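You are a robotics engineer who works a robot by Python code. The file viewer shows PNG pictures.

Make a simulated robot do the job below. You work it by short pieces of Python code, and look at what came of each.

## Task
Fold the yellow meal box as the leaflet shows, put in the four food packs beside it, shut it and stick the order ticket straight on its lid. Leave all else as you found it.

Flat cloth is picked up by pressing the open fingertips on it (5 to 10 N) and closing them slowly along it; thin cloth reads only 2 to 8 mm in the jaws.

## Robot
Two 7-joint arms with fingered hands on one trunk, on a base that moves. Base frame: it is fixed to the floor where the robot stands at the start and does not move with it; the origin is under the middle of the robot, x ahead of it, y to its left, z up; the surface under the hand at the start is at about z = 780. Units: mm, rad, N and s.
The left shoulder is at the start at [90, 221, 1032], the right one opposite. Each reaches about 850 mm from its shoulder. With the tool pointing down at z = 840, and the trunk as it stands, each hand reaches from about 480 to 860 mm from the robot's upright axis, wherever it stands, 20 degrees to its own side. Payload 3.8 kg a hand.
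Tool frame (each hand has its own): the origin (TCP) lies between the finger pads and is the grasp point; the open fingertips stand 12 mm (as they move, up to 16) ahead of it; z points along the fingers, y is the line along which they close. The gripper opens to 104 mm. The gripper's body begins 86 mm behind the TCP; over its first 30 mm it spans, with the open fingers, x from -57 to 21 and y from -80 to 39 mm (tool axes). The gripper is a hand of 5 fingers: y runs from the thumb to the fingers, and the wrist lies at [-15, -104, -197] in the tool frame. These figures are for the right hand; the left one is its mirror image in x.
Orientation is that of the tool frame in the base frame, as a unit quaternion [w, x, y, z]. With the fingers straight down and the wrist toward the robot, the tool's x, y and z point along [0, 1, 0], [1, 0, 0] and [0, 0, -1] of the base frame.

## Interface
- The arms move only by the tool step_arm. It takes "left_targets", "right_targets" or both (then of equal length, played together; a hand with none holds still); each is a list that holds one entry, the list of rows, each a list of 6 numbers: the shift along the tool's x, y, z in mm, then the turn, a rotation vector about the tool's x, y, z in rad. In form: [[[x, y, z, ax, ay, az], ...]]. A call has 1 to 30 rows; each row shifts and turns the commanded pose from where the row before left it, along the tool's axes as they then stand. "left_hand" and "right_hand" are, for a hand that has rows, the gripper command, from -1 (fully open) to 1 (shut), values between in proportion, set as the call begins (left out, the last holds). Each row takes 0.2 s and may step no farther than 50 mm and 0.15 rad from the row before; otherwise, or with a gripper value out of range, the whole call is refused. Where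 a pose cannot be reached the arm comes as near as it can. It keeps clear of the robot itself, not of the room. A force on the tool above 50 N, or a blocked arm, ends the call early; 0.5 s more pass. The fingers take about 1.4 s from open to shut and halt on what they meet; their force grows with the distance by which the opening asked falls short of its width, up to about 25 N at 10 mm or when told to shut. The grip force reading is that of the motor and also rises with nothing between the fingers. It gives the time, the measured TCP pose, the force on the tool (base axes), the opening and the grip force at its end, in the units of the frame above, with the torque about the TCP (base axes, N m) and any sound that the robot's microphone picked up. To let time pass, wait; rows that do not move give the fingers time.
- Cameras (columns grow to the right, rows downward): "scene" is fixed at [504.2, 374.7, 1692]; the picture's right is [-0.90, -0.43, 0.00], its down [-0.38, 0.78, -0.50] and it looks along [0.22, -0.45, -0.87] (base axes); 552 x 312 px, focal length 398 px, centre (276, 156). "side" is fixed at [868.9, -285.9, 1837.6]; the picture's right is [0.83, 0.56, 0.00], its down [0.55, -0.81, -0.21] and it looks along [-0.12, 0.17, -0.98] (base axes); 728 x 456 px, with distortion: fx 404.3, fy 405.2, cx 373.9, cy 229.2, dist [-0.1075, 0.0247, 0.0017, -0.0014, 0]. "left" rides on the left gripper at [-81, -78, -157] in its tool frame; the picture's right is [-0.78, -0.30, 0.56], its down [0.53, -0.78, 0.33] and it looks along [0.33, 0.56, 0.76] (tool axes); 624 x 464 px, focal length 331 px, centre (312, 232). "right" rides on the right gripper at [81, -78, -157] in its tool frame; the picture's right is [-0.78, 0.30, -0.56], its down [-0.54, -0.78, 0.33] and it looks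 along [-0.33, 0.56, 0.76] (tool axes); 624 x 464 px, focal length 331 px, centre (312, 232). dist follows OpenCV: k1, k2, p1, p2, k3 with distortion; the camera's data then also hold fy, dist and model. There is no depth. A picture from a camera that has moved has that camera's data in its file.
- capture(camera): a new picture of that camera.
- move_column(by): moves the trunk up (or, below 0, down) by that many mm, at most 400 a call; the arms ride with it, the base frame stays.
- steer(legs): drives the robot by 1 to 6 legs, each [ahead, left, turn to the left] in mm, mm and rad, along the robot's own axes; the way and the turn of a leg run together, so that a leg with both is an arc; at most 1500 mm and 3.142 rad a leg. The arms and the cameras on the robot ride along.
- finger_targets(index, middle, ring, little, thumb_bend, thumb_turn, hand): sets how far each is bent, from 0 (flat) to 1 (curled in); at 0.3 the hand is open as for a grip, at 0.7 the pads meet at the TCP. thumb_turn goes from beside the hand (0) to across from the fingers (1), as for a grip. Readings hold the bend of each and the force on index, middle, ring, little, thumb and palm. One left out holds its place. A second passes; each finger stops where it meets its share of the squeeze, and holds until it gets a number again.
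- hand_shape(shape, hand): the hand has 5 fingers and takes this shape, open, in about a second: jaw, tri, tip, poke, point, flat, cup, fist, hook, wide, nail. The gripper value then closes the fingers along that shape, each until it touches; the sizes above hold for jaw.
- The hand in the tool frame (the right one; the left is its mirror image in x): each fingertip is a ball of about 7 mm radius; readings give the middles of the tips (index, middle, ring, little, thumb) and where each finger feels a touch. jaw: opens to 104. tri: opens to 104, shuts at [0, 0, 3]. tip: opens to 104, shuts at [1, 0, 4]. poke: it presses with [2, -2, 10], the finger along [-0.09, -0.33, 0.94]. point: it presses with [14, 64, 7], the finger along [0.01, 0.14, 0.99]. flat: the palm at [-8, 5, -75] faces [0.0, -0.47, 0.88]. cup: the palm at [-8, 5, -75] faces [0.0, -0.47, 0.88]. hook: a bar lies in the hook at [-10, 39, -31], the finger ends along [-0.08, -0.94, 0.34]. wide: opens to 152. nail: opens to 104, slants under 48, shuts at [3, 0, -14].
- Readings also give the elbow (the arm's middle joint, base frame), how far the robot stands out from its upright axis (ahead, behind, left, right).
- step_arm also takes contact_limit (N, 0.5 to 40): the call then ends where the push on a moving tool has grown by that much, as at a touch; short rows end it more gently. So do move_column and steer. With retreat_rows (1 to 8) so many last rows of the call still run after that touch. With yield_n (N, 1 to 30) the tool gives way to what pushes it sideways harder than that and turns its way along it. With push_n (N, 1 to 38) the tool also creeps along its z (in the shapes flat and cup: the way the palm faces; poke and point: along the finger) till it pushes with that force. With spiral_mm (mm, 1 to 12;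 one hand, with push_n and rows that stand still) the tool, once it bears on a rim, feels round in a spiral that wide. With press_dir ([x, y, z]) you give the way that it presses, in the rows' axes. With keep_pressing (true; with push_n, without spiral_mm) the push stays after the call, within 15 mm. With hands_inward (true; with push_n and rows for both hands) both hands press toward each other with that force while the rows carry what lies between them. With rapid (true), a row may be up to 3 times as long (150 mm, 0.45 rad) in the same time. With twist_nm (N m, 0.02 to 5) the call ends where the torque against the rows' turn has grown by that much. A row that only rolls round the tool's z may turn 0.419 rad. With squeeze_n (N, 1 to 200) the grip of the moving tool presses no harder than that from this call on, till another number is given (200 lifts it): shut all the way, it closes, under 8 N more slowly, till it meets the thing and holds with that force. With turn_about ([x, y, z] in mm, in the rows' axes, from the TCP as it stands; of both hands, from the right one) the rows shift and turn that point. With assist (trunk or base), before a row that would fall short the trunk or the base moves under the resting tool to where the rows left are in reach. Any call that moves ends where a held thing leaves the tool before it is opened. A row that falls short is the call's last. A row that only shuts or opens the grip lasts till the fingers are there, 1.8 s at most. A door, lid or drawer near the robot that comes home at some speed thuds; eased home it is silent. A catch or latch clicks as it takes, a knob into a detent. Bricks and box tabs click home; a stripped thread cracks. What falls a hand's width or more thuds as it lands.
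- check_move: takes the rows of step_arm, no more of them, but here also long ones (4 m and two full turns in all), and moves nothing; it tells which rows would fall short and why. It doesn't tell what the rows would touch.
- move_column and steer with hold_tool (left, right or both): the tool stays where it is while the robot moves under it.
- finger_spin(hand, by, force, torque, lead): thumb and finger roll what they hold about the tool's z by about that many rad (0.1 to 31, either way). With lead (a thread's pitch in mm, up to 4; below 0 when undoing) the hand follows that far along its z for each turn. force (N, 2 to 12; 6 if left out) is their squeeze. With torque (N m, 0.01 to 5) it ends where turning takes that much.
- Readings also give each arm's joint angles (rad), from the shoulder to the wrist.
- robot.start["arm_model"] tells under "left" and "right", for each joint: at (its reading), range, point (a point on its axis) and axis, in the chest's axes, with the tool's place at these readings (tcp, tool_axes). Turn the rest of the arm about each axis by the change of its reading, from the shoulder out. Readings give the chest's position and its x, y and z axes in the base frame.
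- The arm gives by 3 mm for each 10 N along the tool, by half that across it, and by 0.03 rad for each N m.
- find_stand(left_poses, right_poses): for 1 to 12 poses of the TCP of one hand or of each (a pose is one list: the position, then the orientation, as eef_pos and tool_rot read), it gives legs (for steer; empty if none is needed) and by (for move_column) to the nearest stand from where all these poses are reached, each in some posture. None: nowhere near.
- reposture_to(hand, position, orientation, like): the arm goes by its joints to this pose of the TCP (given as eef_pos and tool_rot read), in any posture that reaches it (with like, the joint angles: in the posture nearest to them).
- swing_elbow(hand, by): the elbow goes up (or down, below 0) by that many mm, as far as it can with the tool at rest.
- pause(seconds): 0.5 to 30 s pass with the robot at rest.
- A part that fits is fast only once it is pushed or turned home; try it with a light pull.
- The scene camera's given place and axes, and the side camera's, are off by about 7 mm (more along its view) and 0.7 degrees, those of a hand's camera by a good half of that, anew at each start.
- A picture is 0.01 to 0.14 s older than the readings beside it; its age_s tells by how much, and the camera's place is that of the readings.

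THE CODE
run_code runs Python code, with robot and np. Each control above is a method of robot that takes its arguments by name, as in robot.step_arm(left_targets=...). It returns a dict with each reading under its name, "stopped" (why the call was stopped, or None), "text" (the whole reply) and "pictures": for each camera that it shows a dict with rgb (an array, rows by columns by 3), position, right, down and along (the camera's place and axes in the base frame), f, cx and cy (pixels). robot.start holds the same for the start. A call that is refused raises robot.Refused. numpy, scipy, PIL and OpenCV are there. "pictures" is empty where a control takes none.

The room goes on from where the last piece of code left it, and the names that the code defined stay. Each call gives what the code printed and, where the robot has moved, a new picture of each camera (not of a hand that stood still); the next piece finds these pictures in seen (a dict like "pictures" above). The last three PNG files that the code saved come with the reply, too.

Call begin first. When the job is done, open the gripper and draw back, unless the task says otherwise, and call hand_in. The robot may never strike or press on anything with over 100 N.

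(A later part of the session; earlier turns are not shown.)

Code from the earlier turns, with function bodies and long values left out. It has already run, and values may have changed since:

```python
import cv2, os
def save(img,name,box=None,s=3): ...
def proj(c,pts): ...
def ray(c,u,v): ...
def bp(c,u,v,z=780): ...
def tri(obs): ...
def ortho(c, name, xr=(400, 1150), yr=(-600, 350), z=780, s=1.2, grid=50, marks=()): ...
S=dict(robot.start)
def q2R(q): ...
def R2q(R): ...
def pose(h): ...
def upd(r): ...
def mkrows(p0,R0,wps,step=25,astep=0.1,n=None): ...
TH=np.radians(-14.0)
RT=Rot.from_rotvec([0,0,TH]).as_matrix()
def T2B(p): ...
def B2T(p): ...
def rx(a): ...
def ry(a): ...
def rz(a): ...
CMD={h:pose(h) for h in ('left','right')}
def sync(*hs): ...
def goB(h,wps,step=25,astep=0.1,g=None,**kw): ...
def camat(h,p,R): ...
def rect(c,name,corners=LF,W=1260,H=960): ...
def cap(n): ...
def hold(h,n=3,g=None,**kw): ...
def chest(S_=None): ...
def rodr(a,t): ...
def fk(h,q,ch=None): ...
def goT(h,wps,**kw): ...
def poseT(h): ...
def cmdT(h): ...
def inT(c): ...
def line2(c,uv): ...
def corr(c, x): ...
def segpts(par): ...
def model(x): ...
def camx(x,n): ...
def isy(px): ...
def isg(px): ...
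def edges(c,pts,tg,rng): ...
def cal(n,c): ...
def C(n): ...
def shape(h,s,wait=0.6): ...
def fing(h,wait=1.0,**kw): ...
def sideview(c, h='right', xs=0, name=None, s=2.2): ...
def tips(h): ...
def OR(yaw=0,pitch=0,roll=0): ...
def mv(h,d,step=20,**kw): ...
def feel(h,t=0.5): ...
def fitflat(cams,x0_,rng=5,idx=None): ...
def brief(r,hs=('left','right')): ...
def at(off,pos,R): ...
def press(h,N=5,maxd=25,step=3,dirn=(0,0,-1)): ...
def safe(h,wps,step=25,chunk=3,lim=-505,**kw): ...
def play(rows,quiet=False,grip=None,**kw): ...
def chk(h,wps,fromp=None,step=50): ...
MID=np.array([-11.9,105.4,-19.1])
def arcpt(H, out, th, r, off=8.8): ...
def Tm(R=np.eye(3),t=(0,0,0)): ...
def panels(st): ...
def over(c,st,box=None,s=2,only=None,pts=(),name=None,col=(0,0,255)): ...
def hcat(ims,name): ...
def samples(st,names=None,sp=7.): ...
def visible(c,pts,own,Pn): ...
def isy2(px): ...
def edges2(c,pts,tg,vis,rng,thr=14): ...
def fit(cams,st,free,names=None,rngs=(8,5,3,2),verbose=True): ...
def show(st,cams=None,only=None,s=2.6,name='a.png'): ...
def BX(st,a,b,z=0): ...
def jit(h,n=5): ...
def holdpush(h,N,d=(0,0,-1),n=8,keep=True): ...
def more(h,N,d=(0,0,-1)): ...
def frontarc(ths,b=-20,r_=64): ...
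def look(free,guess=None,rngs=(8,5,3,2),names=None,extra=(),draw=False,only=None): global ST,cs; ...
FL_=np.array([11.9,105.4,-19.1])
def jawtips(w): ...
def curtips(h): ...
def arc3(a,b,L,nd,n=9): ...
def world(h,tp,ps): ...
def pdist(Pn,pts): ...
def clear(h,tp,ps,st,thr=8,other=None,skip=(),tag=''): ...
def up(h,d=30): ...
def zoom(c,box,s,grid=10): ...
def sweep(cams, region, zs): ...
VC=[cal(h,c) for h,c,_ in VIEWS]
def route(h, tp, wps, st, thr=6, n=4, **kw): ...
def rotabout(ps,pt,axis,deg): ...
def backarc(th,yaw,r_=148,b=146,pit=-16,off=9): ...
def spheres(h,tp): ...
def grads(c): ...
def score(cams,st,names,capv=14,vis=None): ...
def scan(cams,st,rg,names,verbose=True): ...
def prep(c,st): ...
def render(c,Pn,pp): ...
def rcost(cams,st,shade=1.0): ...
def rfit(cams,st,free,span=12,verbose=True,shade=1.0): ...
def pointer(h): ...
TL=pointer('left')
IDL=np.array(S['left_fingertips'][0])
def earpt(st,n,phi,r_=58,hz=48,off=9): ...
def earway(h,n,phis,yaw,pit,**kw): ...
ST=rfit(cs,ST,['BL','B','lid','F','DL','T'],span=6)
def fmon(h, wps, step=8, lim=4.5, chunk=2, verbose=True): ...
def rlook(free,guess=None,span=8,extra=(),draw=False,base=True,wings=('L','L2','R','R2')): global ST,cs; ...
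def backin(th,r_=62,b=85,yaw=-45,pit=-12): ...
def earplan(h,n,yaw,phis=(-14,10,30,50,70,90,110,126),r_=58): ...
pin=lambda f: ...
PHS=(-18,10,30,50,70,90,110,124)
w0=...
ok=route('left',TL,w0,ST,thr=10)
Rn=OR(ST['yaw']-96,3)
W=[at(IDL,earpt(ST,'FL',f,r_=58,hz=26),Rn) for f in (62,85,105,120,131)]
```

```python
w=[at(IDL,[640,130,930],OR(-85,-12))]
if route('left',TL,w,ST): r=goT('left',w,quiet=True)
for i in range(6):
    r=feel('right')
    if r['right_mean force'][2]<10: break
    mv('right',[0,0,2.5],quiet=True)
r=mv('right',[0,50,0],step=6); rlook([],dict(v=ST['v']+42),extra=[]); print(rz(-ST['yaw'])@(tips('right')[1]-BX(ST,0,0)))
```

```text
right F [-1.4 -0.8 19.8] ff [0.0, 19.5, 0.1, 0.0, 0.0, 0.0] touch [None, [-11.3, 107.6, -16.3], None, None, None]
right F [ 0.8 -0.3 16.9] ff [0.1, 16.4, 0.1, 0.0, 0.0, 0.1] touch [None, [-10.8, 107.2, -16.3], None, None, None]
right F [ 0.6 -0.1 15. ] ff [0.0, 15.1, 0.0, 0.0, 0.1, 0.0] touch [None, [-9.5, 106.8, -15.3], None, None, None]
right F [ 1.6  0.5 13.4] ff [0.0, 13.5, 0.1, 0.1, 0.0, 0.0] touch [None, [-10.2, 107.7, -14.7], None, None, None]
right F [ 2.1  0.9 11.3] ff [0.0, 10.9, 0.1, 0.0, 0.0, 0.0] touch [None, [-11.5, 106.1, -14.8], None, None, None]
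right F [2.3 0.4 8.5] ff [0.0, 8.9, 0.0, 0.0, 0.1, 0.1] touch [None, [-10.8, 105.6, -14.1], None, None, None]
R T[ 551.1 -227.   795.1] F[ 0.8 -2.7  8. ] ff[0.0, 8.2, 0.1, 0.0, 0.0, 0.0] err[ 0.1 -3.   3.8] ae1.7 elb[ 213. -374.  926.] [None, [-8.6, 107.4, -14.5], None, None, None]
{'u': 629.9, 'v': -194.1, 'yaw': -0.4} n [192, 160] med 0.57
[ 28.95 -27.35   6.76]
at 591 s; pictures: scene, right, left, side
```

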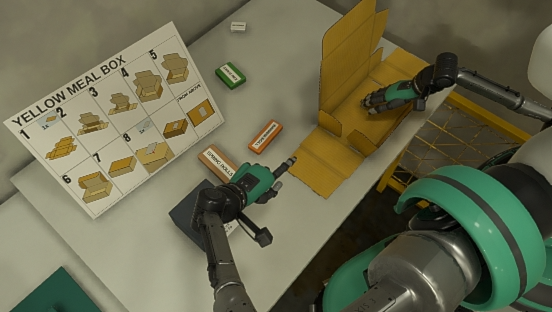

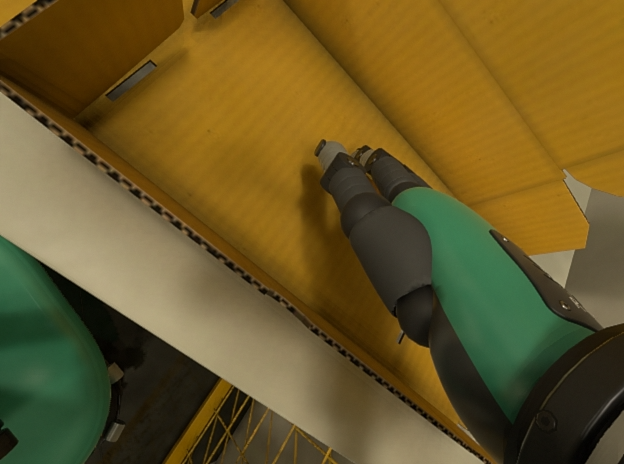

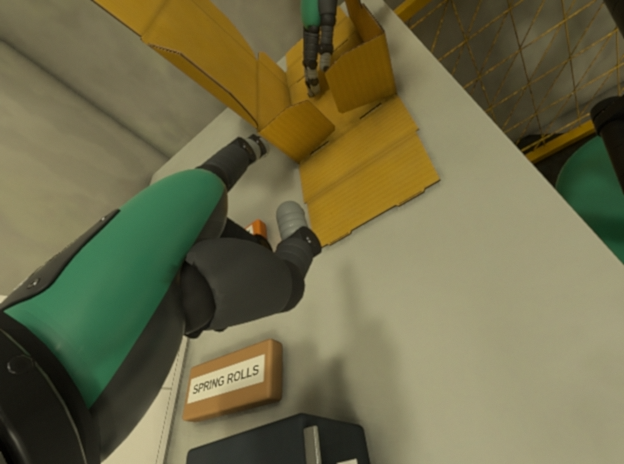

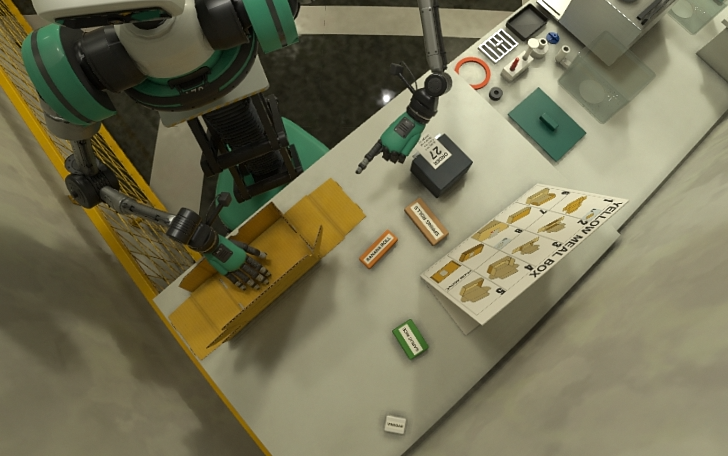

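```python
w=[at(IDL,[610,215,925],OR(-85,-12))]
if route('left',TL,w,ST): r=goT('left',w,quiet=True)
r=mv('right',[-8,145,0],step=8); rlook([],dict(v=ST['v']+145,u=ST['u']-8))
r=mv('right',[3,0,32],step=14,quiet=True); robot.pause(seconds=0.5)
x_,y_,hd=S['robot x, y, heading']; pt=B2T([x_,y_,0]); rel=hd-TH; print(pt,np.degrees(rel))
d=rz(-np.degrees(rel))@(np.array([150,-20,0])-pt); print(d)
r=upd(robot.steer(legs=[[float(d[0]),float(d[1]),float(-rel)]],hold_tool='both')); sync(); brief(r)
x_,y_,hd=S['robot x, y, heading']; print(B2T([x_,y_,0]),np.degrees(hd-TH),[B2T(fk(h,S[h+'_joint angles'])[2][1]).round() for h in ('left','right')])
rlook(['F','B','lid','FL','BL'],span=6,draw=True)
```

```text
R T[542.7 -79.5 796. ] F[ 1.1 -3.6  8.1] ff[0.0, 8.3, 0.0, 0.0, 0.1, 0.1] err[-0.2 -0.4  4.7] ae1.9 elb[ 255. -295.  901.] [None, [-11.2, 107.5, -15.2], None, None, None]
{'u': 620.9, 'v': -51.9, 'yaw': 2.5} n [76, 64] med 0.57
[202.25   6.01   0.  ] -20.0336930307709
[-40.18 -42.34   0.  ]
L T[606.9 311.2 887.6] F[-0.2 -0.   0. ] ff[0.0, 0.0, 0.0, 0.1, 0.0, 0.0] err[0. 0. 0.] ae0.0 elb[ 281.  467. 1117.] 
R T[543.7 -74.2 821.4] F[ 0.7 -0.1 -0.7] ff[0.0, 0.0, 0.1, 0.0, 0.0, 0.1] err[0. 0. 0.] ae0.0 elb[ 316. -331.  907.] 
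[152.68 -31.19   0.  ] 1.0511538300433954 [array([ 193.,  192., 1168.]), array([ 200., -250., 1168.])]
{'u': 618.3, 'v': -77.2, 'yaw': 2.5} n [186, 171] med 0.42
{'F': 75.2, 'B': 87.5, 'lid': -1.5, 'FL': 93.8, 'BL': 93.9}
at 602 s; pictures: scene, right, left, side, a.png
```

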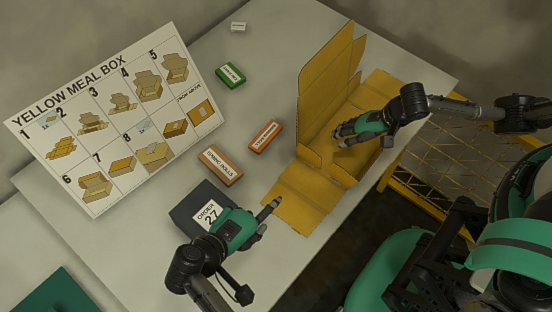

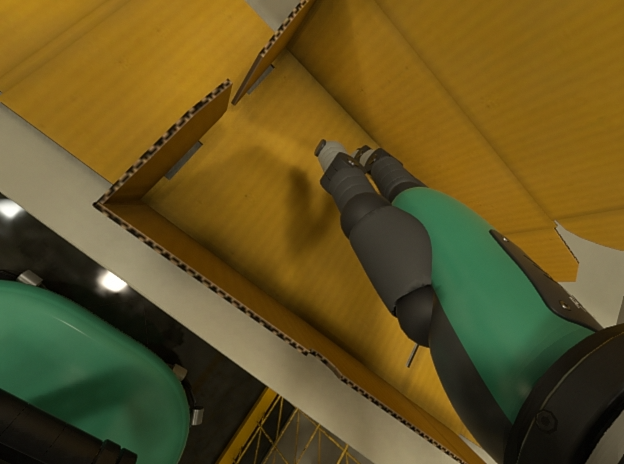

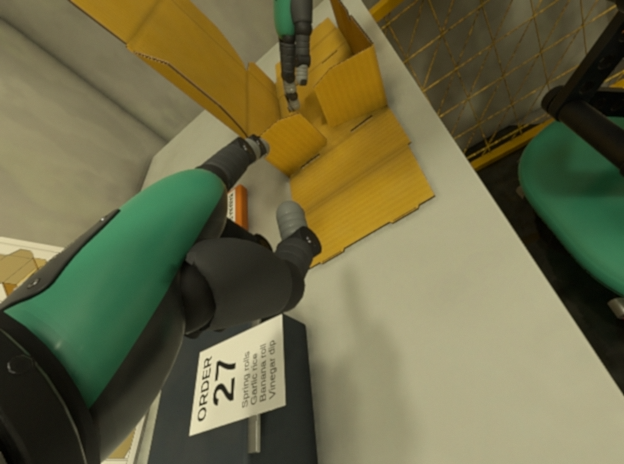

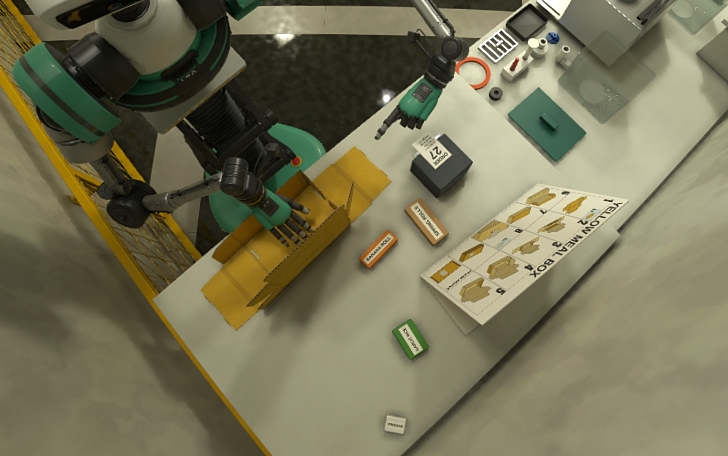

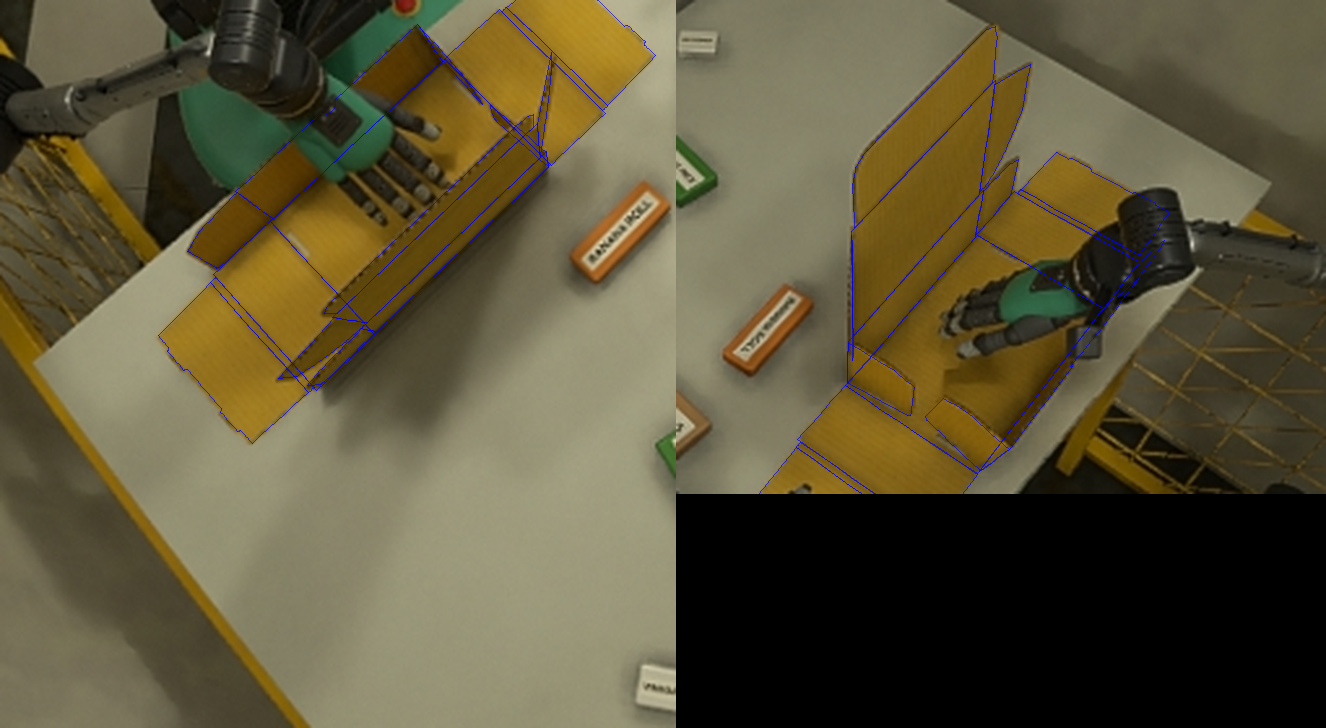

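```python
SB=(180,120,420,350); CB=(230,15,470,255)
Y=lambda: ST['yaw']
w=[at(MID,BX(ST,35,-10,110),OR(Y()+5,5)),at(MID,BX(ST,10,-200,130),OR(Y()+40,0)),at(MID,BX(ST,10,-240,110),OR(Y()+70,0))]
if route('right','flat',w,ST,thr=12): r=safe('right',w)
TR=pointer('right'); IDR=np.array(S['right_fingertips'][0])
shape('left','flat',1.0)
RHl=OR(Y()-8,16)
w=[at(FL_,BX(ST,-5,215,150),OR(Y()-60,0)),at(FL_,BX(ST,5,60,140),OR(Y()-20,8)),at(FL_,BX(ST,38,25,60),RHl),at(FL_,BX(ST,38,25,24),RHl)]
ok=route('left','flat',w,ST,thr=12,other=('right',TR,poseT('right'))); print(ok)
if ok:
    r=goT('left',w); press('left',19,maxd=30); rlook([],extra=['right'])
```

```text
swing [ 190. -458.  959.]
swing [ 247. -441.  951.]
R T[ 597.  -412.5  874.8] F[0.  0.7 0.4] ff[0.0, 0.1, 0.0, 0.1, 0.0, 0.1] err[1.4 1.  2.9] ae0.4 elb[ 269. -462.  975.] 
right [0.08, 1.0, 1.0, 1.0, 0.99, 0.87] [[11.0, 86.7, -13.5], [-9.5, -6.9, -57.0], [-25.4, -10.5, -61.7], [-36.9, -9.8, -67.5], [17.9, 30.5, -26.2]]
True
L T[548.3 -53.  814.1] F[1.  0.4 0.8] ff[0.1, 0.1, 0.0, 0.0, 0.0, 0.0] err[ 0.4 -0.8 -1.6] ae0.4 elb[ 429.  285. 1020.] 
L T[548.8 -53.5 798.2] F[ 0.3 -0.3  0.6] ff[0.0, 1.3, 0.0, 0.1, 0.1, 0.0] err[0. 0. 0.] ae0.0 elb[ 424.  284. 1011.] [None, [10.0, 107.9, -15.6], None, None, None]
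  STOP: stopped in row 8 (left hand): the force on the tool changed by as much as was asked; the commanded pose now lies on the row's line, as far along as the tool got {}
left pressing [-4.1  1.2 14.6] [0.1, 14.4, 0.1, 0.0, 0.0, 0.0] [None, [10.3, 107.3, -15.7], None, None, None]
[[650.1, -74.6, 792.8], [660.7, -53.5, 787.3], [652.5, -32.3, 791.7], [636.5, -8.7, 809.1], [612.9, -100.0, 823.3]]
{'u': 619.3, 'v': -80.0, 'yaw': 2.2} n [196, 187, 73] med 0.48
at 633 s; pictures: scene, right, left, side
```

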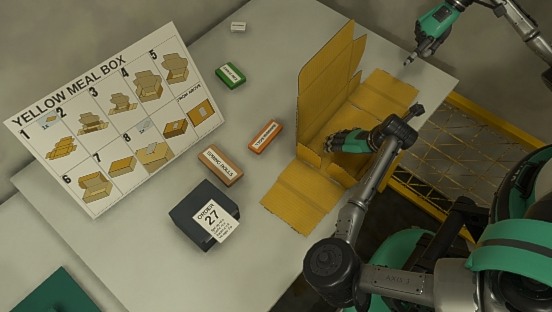

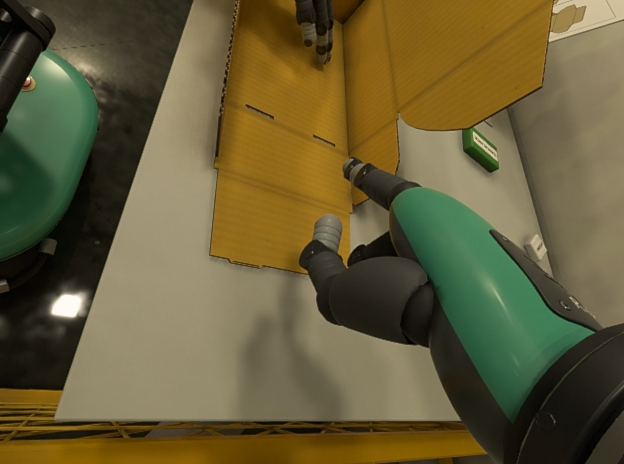

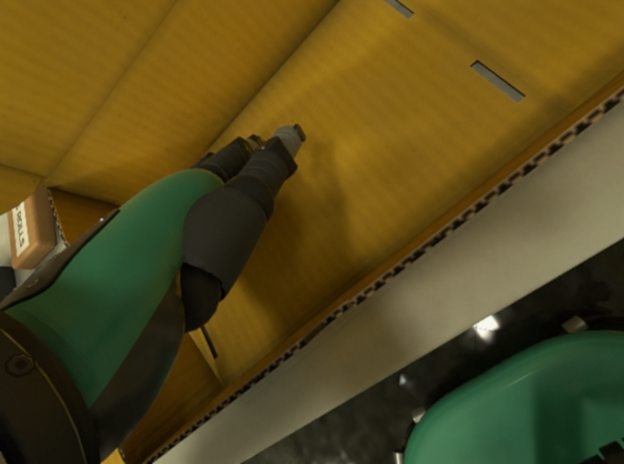

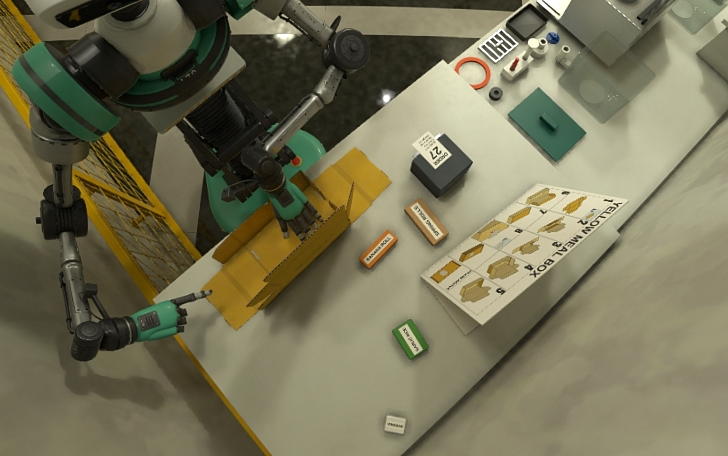

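```python
A=[];b=[]
for c,uvs in ((VC[0],[(260,55),(340,156)]),(VC[-1],[(400,125),(560,18)]),(VC[6],[(480,136),(600,70)]),(VC[-2],[(190,28),(270,108)]),(VC[2],[(130,25),(220,103)])):
    for uv in uvs:
        # refine to the darkest point across the line
        g=cv2.GaussianBlur(c['rgb'].astype(np.float32).mean(2),(0,0),2.5); v=np.arange(uv[1]-12,uv[1]+13); v=v[v>=0]; vv=v[np.argmin(g[v,uv[0]])]
        d=ray(c,uv[0]+.5,vv+.5)[:2]; n=np.array([-d[1],d[0]])/np.linalg.norm(d); A.append(n); b.append(n@c['position'][:2])
sol=np.linalg.lstsq(np.array(A),np.array(b),rcond=None)[0]; print(sol,np.array(A)@sol-b)
fing('right',index=0,wait=1.0); TR=curtips('right'); IDR=np.array(S['right_fingertips'][0])
more('left',19)
PHS=(-14,10,30,50,70,90,110,124)
for n,yaw in (('BR',85),('FR',88)):
    W=earplan('right',n,yaw,phis=PHS); print(n,chk('right',W))
    for w,f in zip(W,PHS): clear('right',TR,w,dict(ST,**{'BR':90,n:max(f,0)}),thr=25,tag=str(f),other=('left','flat',poseT('left')),skip=('R','R1','R2','table','base'))
```

```text
[1221.24 -625.98] [ 0.05 -1.51 -5.45 14.98 -4.61 -3.05  1.5  -2.43  2.45 -2.  ]
right [0.03, 1.0, 1.0, 1.0, 0.99, 0.87] [[11.4, 92.1, -18.9], [-9.5, -6.9, -57.0], [-25.4, -10.5, -61.7], [-36.9, -9.8, -67.5], [17.9, 30.5, -26.2]]
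left pressing [-2.3  2.1 19.4] [0.0, 19.6, 0.0, 0.0, 0.0, 0.0]
BR True
-14 r reach 601 BR:i5:11
10 r reach 581 BR:i8:0
30 r reach 561 BR:i8:0
50 r reach 543 BR:i8:0
70 r reach 530 BR:i8:0
90 r reach 522 BR:i8:0
110 r reach 516 BR:i8:1 DR:palm:18
124 r reach 516 BR:i8:1 DR:palm:7
FR True
-14 r reach 429 FR:i4:8
10 r reach 447 FR:i6:-1
30 r reach 459 FR:i8:1
50 r reach 469 FR:i8:1
70 r reach 475 FR:i8:1
90 r reach 476 FR:i8:0
110 r reach 468 FR:i8:0
124 r reach 460 FR:i8:0
at 637 s; pictures: scene, side
```

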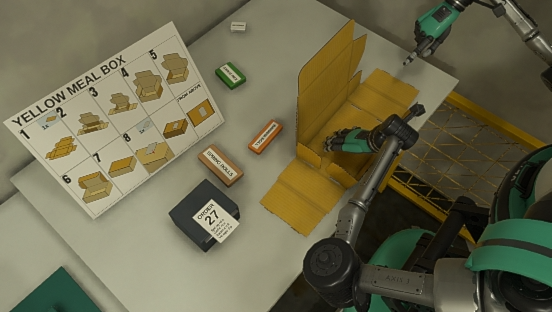

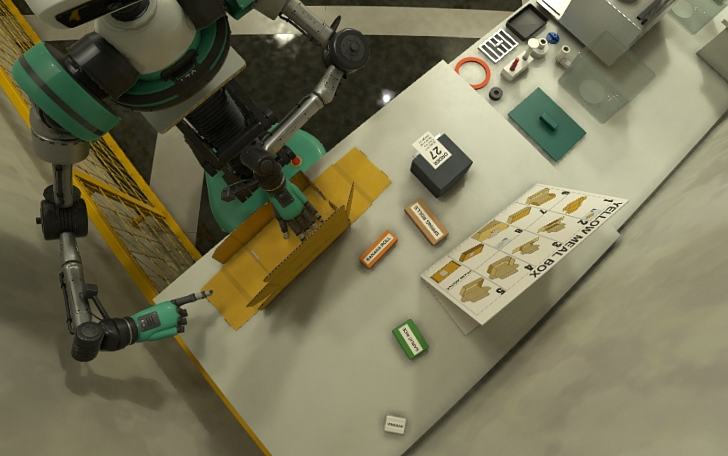

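```python
fing('right',index=0,wait=0.5); TR=curtips('right'); IDR=np.array(S['right_fingertips'][0])
W=earplan('right','BR',84,phis=(-16,10,30,50,70,90))
w0=[at(IDR,BX(ST,40,-235,60),OR(Y()+76,3)),at(IDR,BX(ST,100,-222,40),OR(Y()+80,6)),W[0]]
if route('right',TR,w0,ST,thr=10) and chk('right',w0+W):
    r=safe('right',w0)
    if fmon('right',W[1:],lim=3.5):
        rlook(['BR','B'],dict(BR=93),extra=['right'],span=6)
        W2=[at(IDR,earpt(ST,'BR',f,r_=58,hz=32),OR(Y()+84,-3)) for f in (105,116,125)]
        for w in W2: clear('right',TR,w,dict(ST,BR=126),thr=12,skip=('BR',))
        fmon('right',W2,lim=3.0); rlook(['BR','B'],dict(BR=128),extra=['right'],span=6)
        r=goT('right',[W2[0],W[4],at(IDR,BX(ST,15,-215,60),OR(Y()+80,0))],step=15,quiet=True); robot.pause(seconds=0.5)
        rlook(['BR','B','lid'],dict(BR=90),extra=['right'],span=7,draw=True)
```

```text
right [0.03, 1.0, 1.0, 1.0, 0.99, 0.87] [[11.9, 92.3, -19.3], [-9.5, -6.9, -57.0], [-25.4, -10.5, -61.7], [-36.9, -9.8, -67.5], [17.9, 30.5, -26.2]]
R T[ 738.5 -341.7  794.6] F[ 0.3 -0.  -0.8] ff[0.0, 0.0, 0.0, 0.0, 0.0, 0.1] err[0.8 1.7 2.2] ae0.4 elb[ 427. -372. 1022.] 
right forces [0.1, 0.4, 1.1, 1.4, 1.3, 1.3, 1.0, 0.8]
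{'u': 620.0, 'v': -78.0, 'yaw': 2.4} n [182, 156, 72] med 0.38
{'BR': 94.6, 'B': 89.3}
 r reach 520 
 r reach 519 
 r reach 519 
right forces [0.8, 1.0, 0.8, 0.7]
{'u': 619.7, 'v': -79.1, 'yaw': 2.3} n [172, 162, 36] med 0.43
{'BR': 126.2, 'B': 82.4}
{'u': 619.8, 'v': -79.5, 'yaw': 2.3} n [193, 171, 69] med 0.34
{'BR': 91.5, 'B': 82.9, 'lid': -0.8}
at 659 s; pictures: scene, right, side, a.png
```

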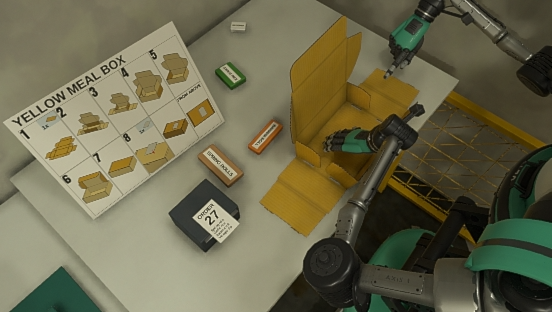

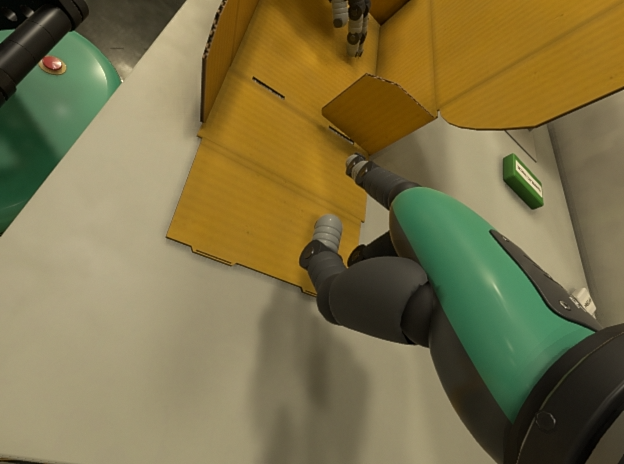

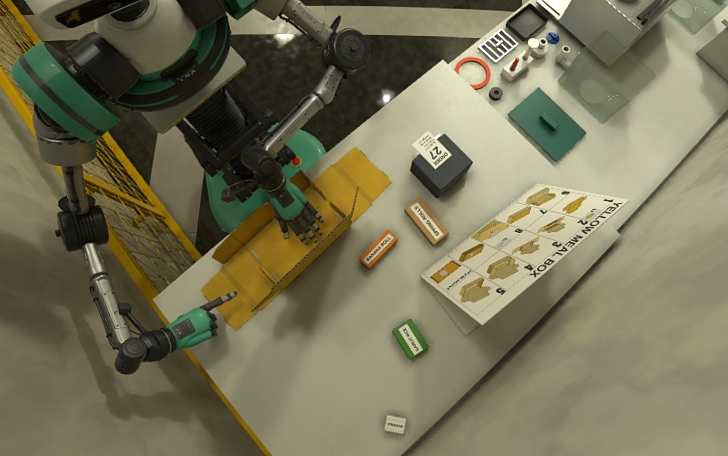

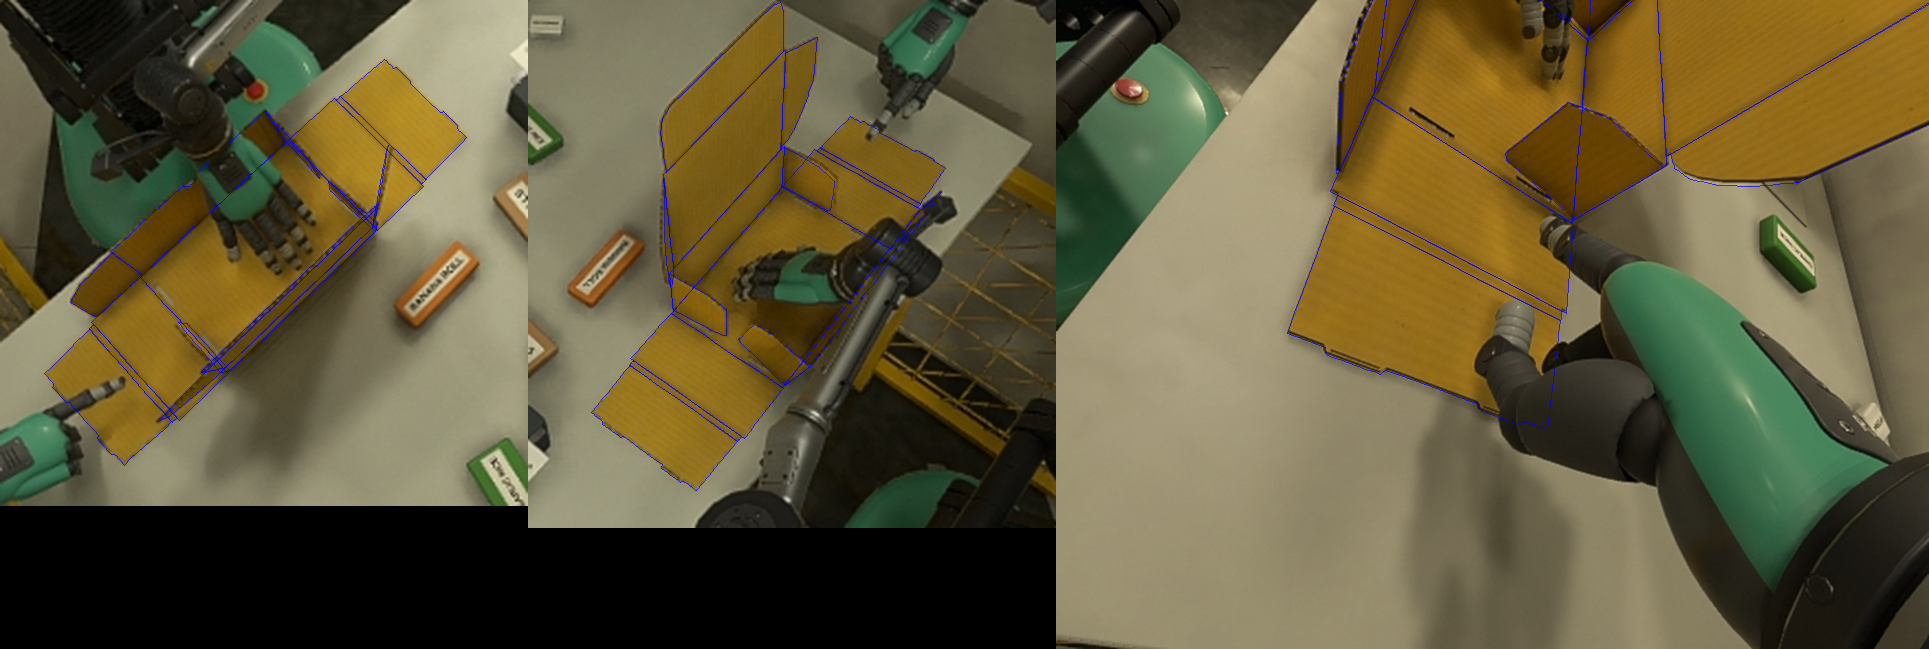

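```python
W=[at(IDR,earpt(ST,'FR',f,r_=58,hz=24),OR(Y()+84,5)) for f in (-18,10,30,50,70,90,105,116,127)]
w0=[at(IDR,BX(ST,-40,-228,50),OR(Y()+74,5)),at(IDR,BX(ST,-108,-222,28),OR(Y()+78,5)),W[0]]
for w,f in zip(W[1:],(10,30,50,70,90,105,116,127)): clear('right',TR,w,dict(ST,FR=f),thr=12,tag=str(f),other=('left','flat',poseT('left')),skip=('FR',))
if route('right',TR,w0,ST,thr=10) and chk('right',w0+W):
    r=safe('right',w0)
    if r and not r['stopped'] and fmon('right',W[1:6],lim=3.5):
        rlook(['FR','F'],dict(FR=92),extra=['right'],span=6)
        W2=[at(IDR,earpt(ST,'FR',f,r_=58,hz=26),OR(Y()+86,3)) for f in (105,116,126)]
        fmon('right',W2,lim=3.0); rlook(['FR','F'],dict(FR=126),extra=['right'],span=6)
        r=goT('right',[W2[0],W[4],at(IDR,BX(ST,-15,-215,60),OR(Y()+80,0))],step=15,quiet=True); robot.pause(seconds=0.5)
        rlook(['FR','F','BR'],dict(FR=90),extra=['right'],span=7)
```

```text
10 r reach 441 
30 r reach 453 
50 r reach 460 
70 r reach 463 
90 r reach 461 
105 r reach 457 
116 r reach 452 
127 r reach 445 
R T[ 523.2 -348.3  788.9] F[ 0.2 -0.3 -0.3] ff[0.0, 0.0, 0.0, 0.0, 0.0, 0.0] err[2.6 2.2 2.6] ae0.3 elb[ 206. -454.  953.] 
right forces [0.2, 0.5, 1.5, 1.0, 1.3, 1.1, 0.8, 1.0]
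{'u': 619.7, 'v': -78.9, 'yaw': 2.3} n [169, 160, 62] med 0.36
{'FR': 92.8, 'F': 77.9}
right forces [0.8, 0.7, 0.8, 0.7]
{'u': 619.8, 'v': -78.9, 'yaw': 2.3} n [155, 150, 44] med 0.33
{'FR': 123.4, 'F': 74.1}
{'u': 619.5, 'v': -78.2, 'yaw': 2.3} n [190, 174, 68] med 0.44
{'FR': 85.4, 'F': 73.1, 'BR': 90.0}
at 677 s; pictures: scene, right, side
```

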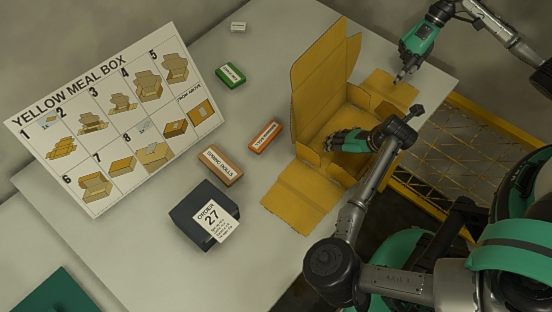

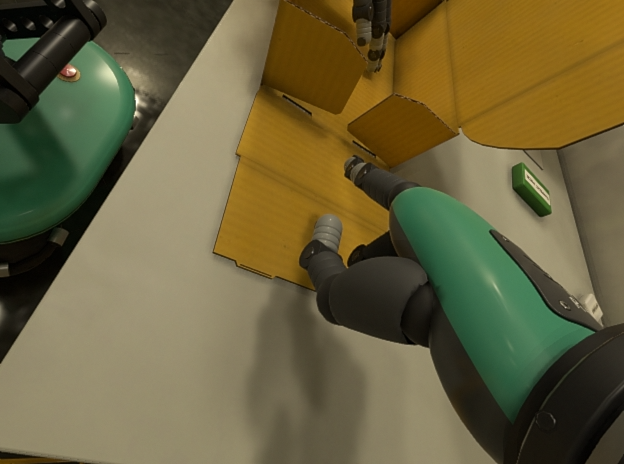

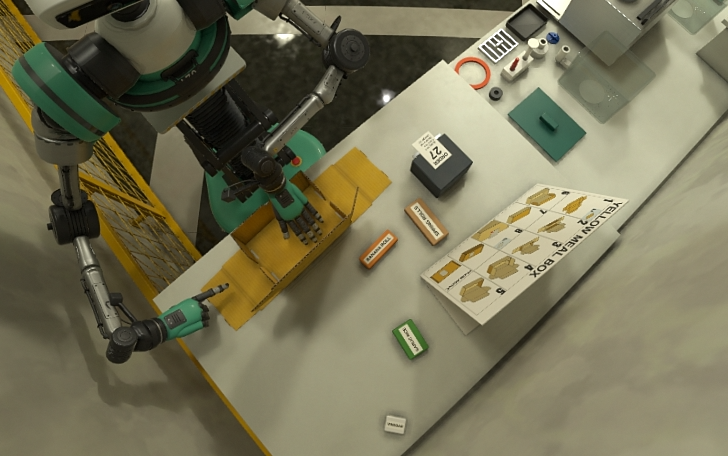

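```python
Rn=OR(Y()+62,0)
fo=lambda th: at(IDR,arcpt(BX(ST,-80.5,-85),rz(Y())@np.array([-1,0,0.]),th,55,9.5),Rn)
w0=[at(IDR,BX(ST,-90,-200,70),OR(Y()+70,0)),at(IDR,BX(ST,-128,-140,55),Rn),fo(58)]
ok=route('right',TR,w0,ST,thr=10,other=('left','flat',poseT('left'))); clear('right',TR,fo(92),dict(ST,F=92),thr=12,other=('left','flat',poseT('left'))); clear('left','flat',poseT('left'),dict(ST,F=92),thr=15)
if ok:
    r=safe('right',w0)
    fmon('right',[fo(t) for t in (75,85,93)],lim=3.5,step=5)
    r=goT('right',[fo(65),w0[1]],step=15,quiet=True); robot.pause(seconds=0.5)
    rlook(['F','FR','FL'],dict(F=86),extra=['right'],span=6)
```

```text
r reach 332 F:i8:1
 l reach 411 base:m8:-2 F:t2:4 table:m8:-0
R T[ 476.9 -255.5  805.3] F[-0.7 -0.1  2.2] ff[0.1, 0.0, 0.0, 0.0, 0.1, 0.0] err[1.  0.5 2. ] ae0.4 elb[ 131. -403.  926.] 
right forces [0.1, 0.1, 0.8, 1.7]
{'u': 619.9, 'v': -79.0, 'yaw': 2.4} n [194, 188, 34] med 0.39
{'F': 85.3, 'FR': 85.4, 'FL': 91.9}
at 687 s; pictures: scene, right, side
```

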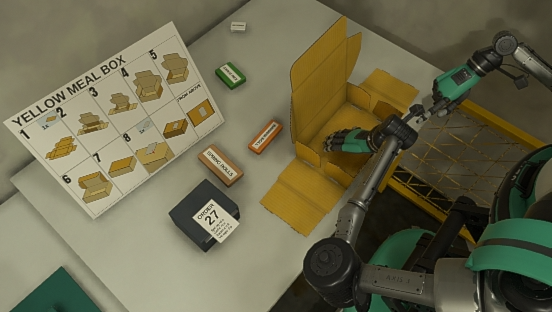

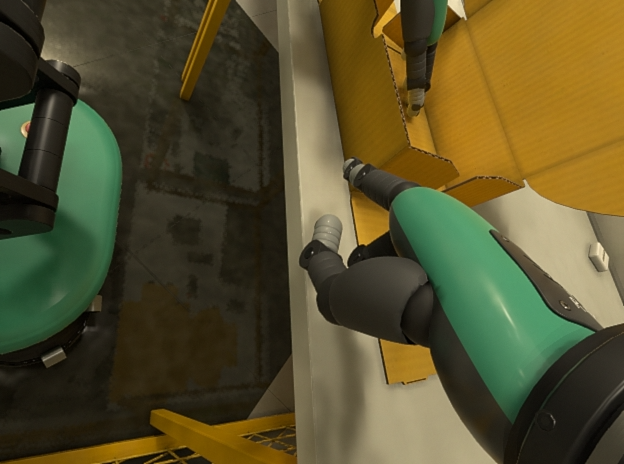

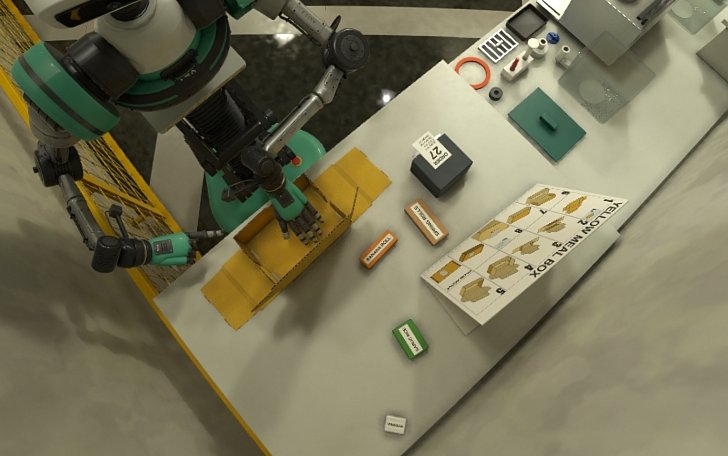

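```python
Rn=OR(20,-24)
w=[at(IDR,[500,-290,845],OR(55,-10)),at(IDR,[450,-335,815],OR(35,-20)),at(IDR,[440,-352,768],Rn)]
ok=route('right',TR,w,ST,thr=12); 
if ok:
    r=safe('right',w)
    def ease(h,N):
        for i in range(10):
            r=upd(robot.pause(seconds=0.5))
            if r[h+'_mean force'][2]<N: break
            mv(h,[0,0,2.5 if r[h+'_mean force'][2]>N+2 else 1.2],quiet=True)
        print(h,'eased to',r[h+'_mean force'])
    ease('left',9)
    r=mv('left',[-45,0,0],step=6); rlook([],dict(u=ST['u']-42)); print(rz(-Y())@(tips('left')[1]-BX(ST,0,0)),BX(ST,-75,-265))
```

```text
R T[ 370.9 -385.6  715.6] F[-0.6  0.3  0.2] ff[0.1, 0.0, 0.0, 0.1, 0.0, 0.1] err[-1.3  3.7  2.8] ae0.5 elb[ -19. -263.  975.] 
left eased to [1.46, -0.97, 8.54]
L T[505.9 -51.  794.6] F[ 2.2 -0.8  7.6] ff[0.0, 7.8, 0.0, 0.0, 0.0, 0.1] err[2.1 2.5 3.9] ae1.6 elb[414. 296. 998.] [None, [10.3, 107.1, -14.8], None, None, None]
{'u': 584.8, 'v': -80.0, 'yaw': 4.8} n [186, 190] med 0.47
[31.9  26.14  6.21] [ 532.05 -350.33  781.  ]
at 700 s; pictures: scene, right, left, side
```

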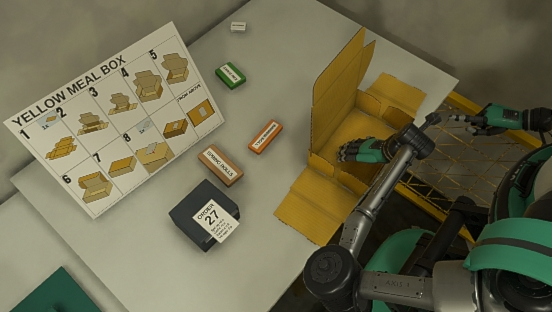

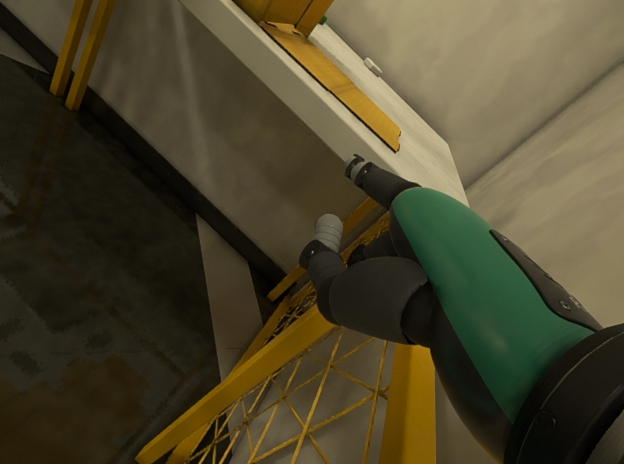

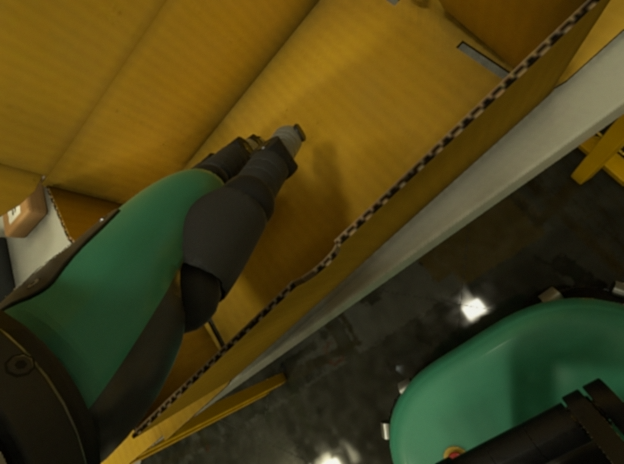

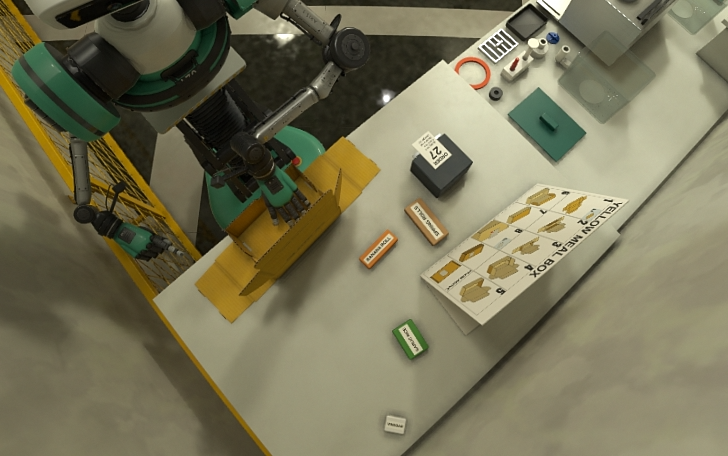

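```python
Rd=OR(20,12); pd=BX(ST,45,-255,0)
w=[at(IDR,[450,-340,825],OR(35,-20)),at(IDR,[560,-335,850],OR(35,-5)),at(IDR,pd+[0,0,22],Rd)]
if route('right',TR,w,ST,thr=8,other=('left','flat',poseT('left'))):
    r=safe('right',w); press('right',4,maxd=22)
    piv=tips('left')[1]; p0,R0=cmdT('right'); t0_=p0+R0@IDR
    wp=[at(IDR,piv+rz(-a)@(t0_-piv),R0) for a in (4,8,12)]
    r=goT('right',wp,step=6); feel('right')
    cs=[C('side'),C('scene')]; ST=rfit(cs,dict(ST,yaw=-5,v=ST['v']+4,u=ST['u']-4),['u','v','yaw'],span=12); rlook([]); print(BX(ST,-75,-265))
```

```text
swing [ 195. -468.  971.]
R T[ 566.2 -374.9  807.7] F[-0.1  0.5  0.2] ff[0.0, 0.0, 0.0, 0.1, 0.0, 0.1] err[-0.1 -1.   4.4] ae0.6 elb[ 199. -500. 1011.] 
R T[ 566.1 -372.9  787.9] F[ 1.1 -0.8  0.2] ff[0.5, 0.0, 0.1, 0.0, 0.0, 0.0] err[0. 0. 0.] ae0.0 elb[ 190. -462.  966.] [[11.3, 96.3, -14.2], None, None, None, None]
  STOP: stopped in row 8 (right hand): the force on the tool changed by as much as was asked; the commanded pose now lies on the row's line, as far along as the tool go {}
right pressing [-1.2 -0.7  3.7] [3.5, 0.0, 0.0, 0.0, 0.0, 0.0] [[11.2, 95.9, -18.3], None, None, None, None]
[[654.6, -327.4, 788.2], [574.5, -379.1, 841.2], [577.5, -395.0, 846.4], [583.1, -405.2, 851.9], [593.9, -342.8, 803.7]]
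R T[ 507.2 -374.3  783.9] F[ 0.3 -0.   0.4] ff[0.2, 0.0, 0.0, 0.0, 0.1, 0.1] err[-0.1  0.5  0.7] ae0.2 elb[ 129. -461.  973.] 
right F [0.2 0.1 0.2] ff [0.2, 0.1, 0.0, 0.1, 0.0, 0.0] touch None
{'u': 570.4, 'v': -80.0, 'yaw': 3.7}
{'u': 582.1, 'v': -78.4, 'yaw': 3.5} n [181, 183] med 0.42
[ 523.28 -347.44  781.  ]
at 717 s; pictures: scene, right, side
```

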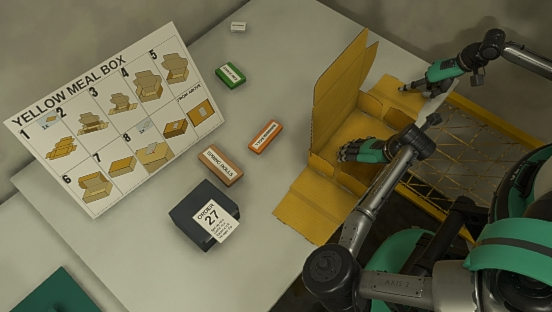

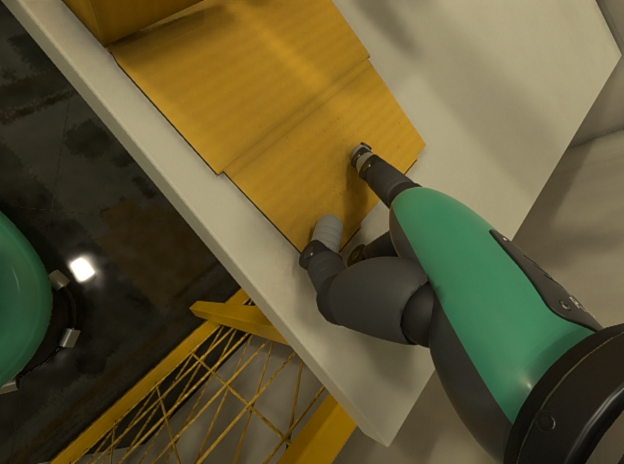

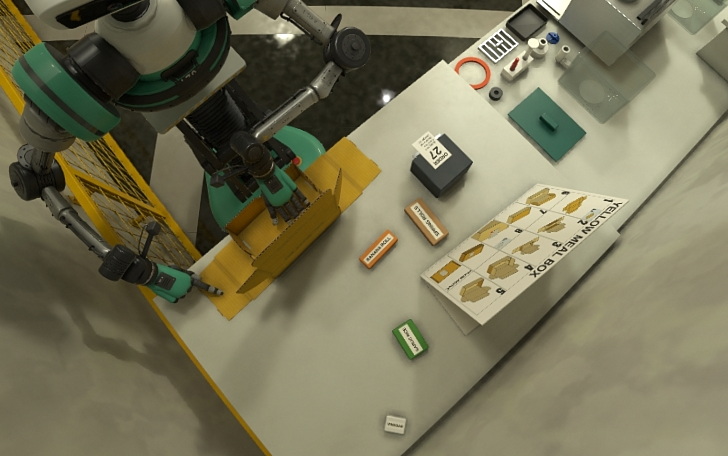

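```python
def drag(h,wps,N=6,step=6):
    p,R=cmdT(h); rows=mkrows(*CMD[h],[(T2B(a),RT@b) for a,b in wps],step,0.08)
    r=play({h:[[0]*6]*4+rows},push_n=N,press_dir=[float(a) for a in R.T@np.array([0,0,-1.])],quiet=True); sync(h); brief(r,[h]); return r
r=mv('right',[0,0,18],quiet=True); ease('left',5.5)
pd=BX(ST,45,-255,0); r=goT('right',[at(IDR,pd+[0,0,20],Rd),at(IDR,pd+[0,0,9],Rd)],quiet=True)
piv=tips('left')[1]; p0,R0=cmdT('right'); t0_=p0+R0@IDR
r=drag('right',[at(IDR,piv+rz(-a)@(t0_-piv),R0) for a in (4,8,11)],6)
cs=[C('side'),C('scene')]; ST=fit(cs,dict(ST,yaw=-5.5,v=ST['v']+5,u=ST['u']-4),['u','v','yaw'],names=['L','L2','R','R2'],rngs=(14,10,6,3,2)); print(BX(ST,-75,-265)); show(ST,cs)
```

```text
left eased to [-0.43, 0.08, 1.59]
R T[ 506.1 -373.9  774.8] F[1.  0.4 4.3] ff[4.3, 0.0, 0.0, 0.1, 0.0, 0.0] err[0. 0. 0.] ae0.0 elb[ 126. -458.  976.] [[13.9, 103.9, -29.8], None, None, None, None]
{'u': 577.5, 'v': -72.6, 'yaw': -3.1} n [187, 183] med 0.38
[ 488.46 -333.19  781.  ]
at 723 s; pictures: scene, right, side, a.png
```

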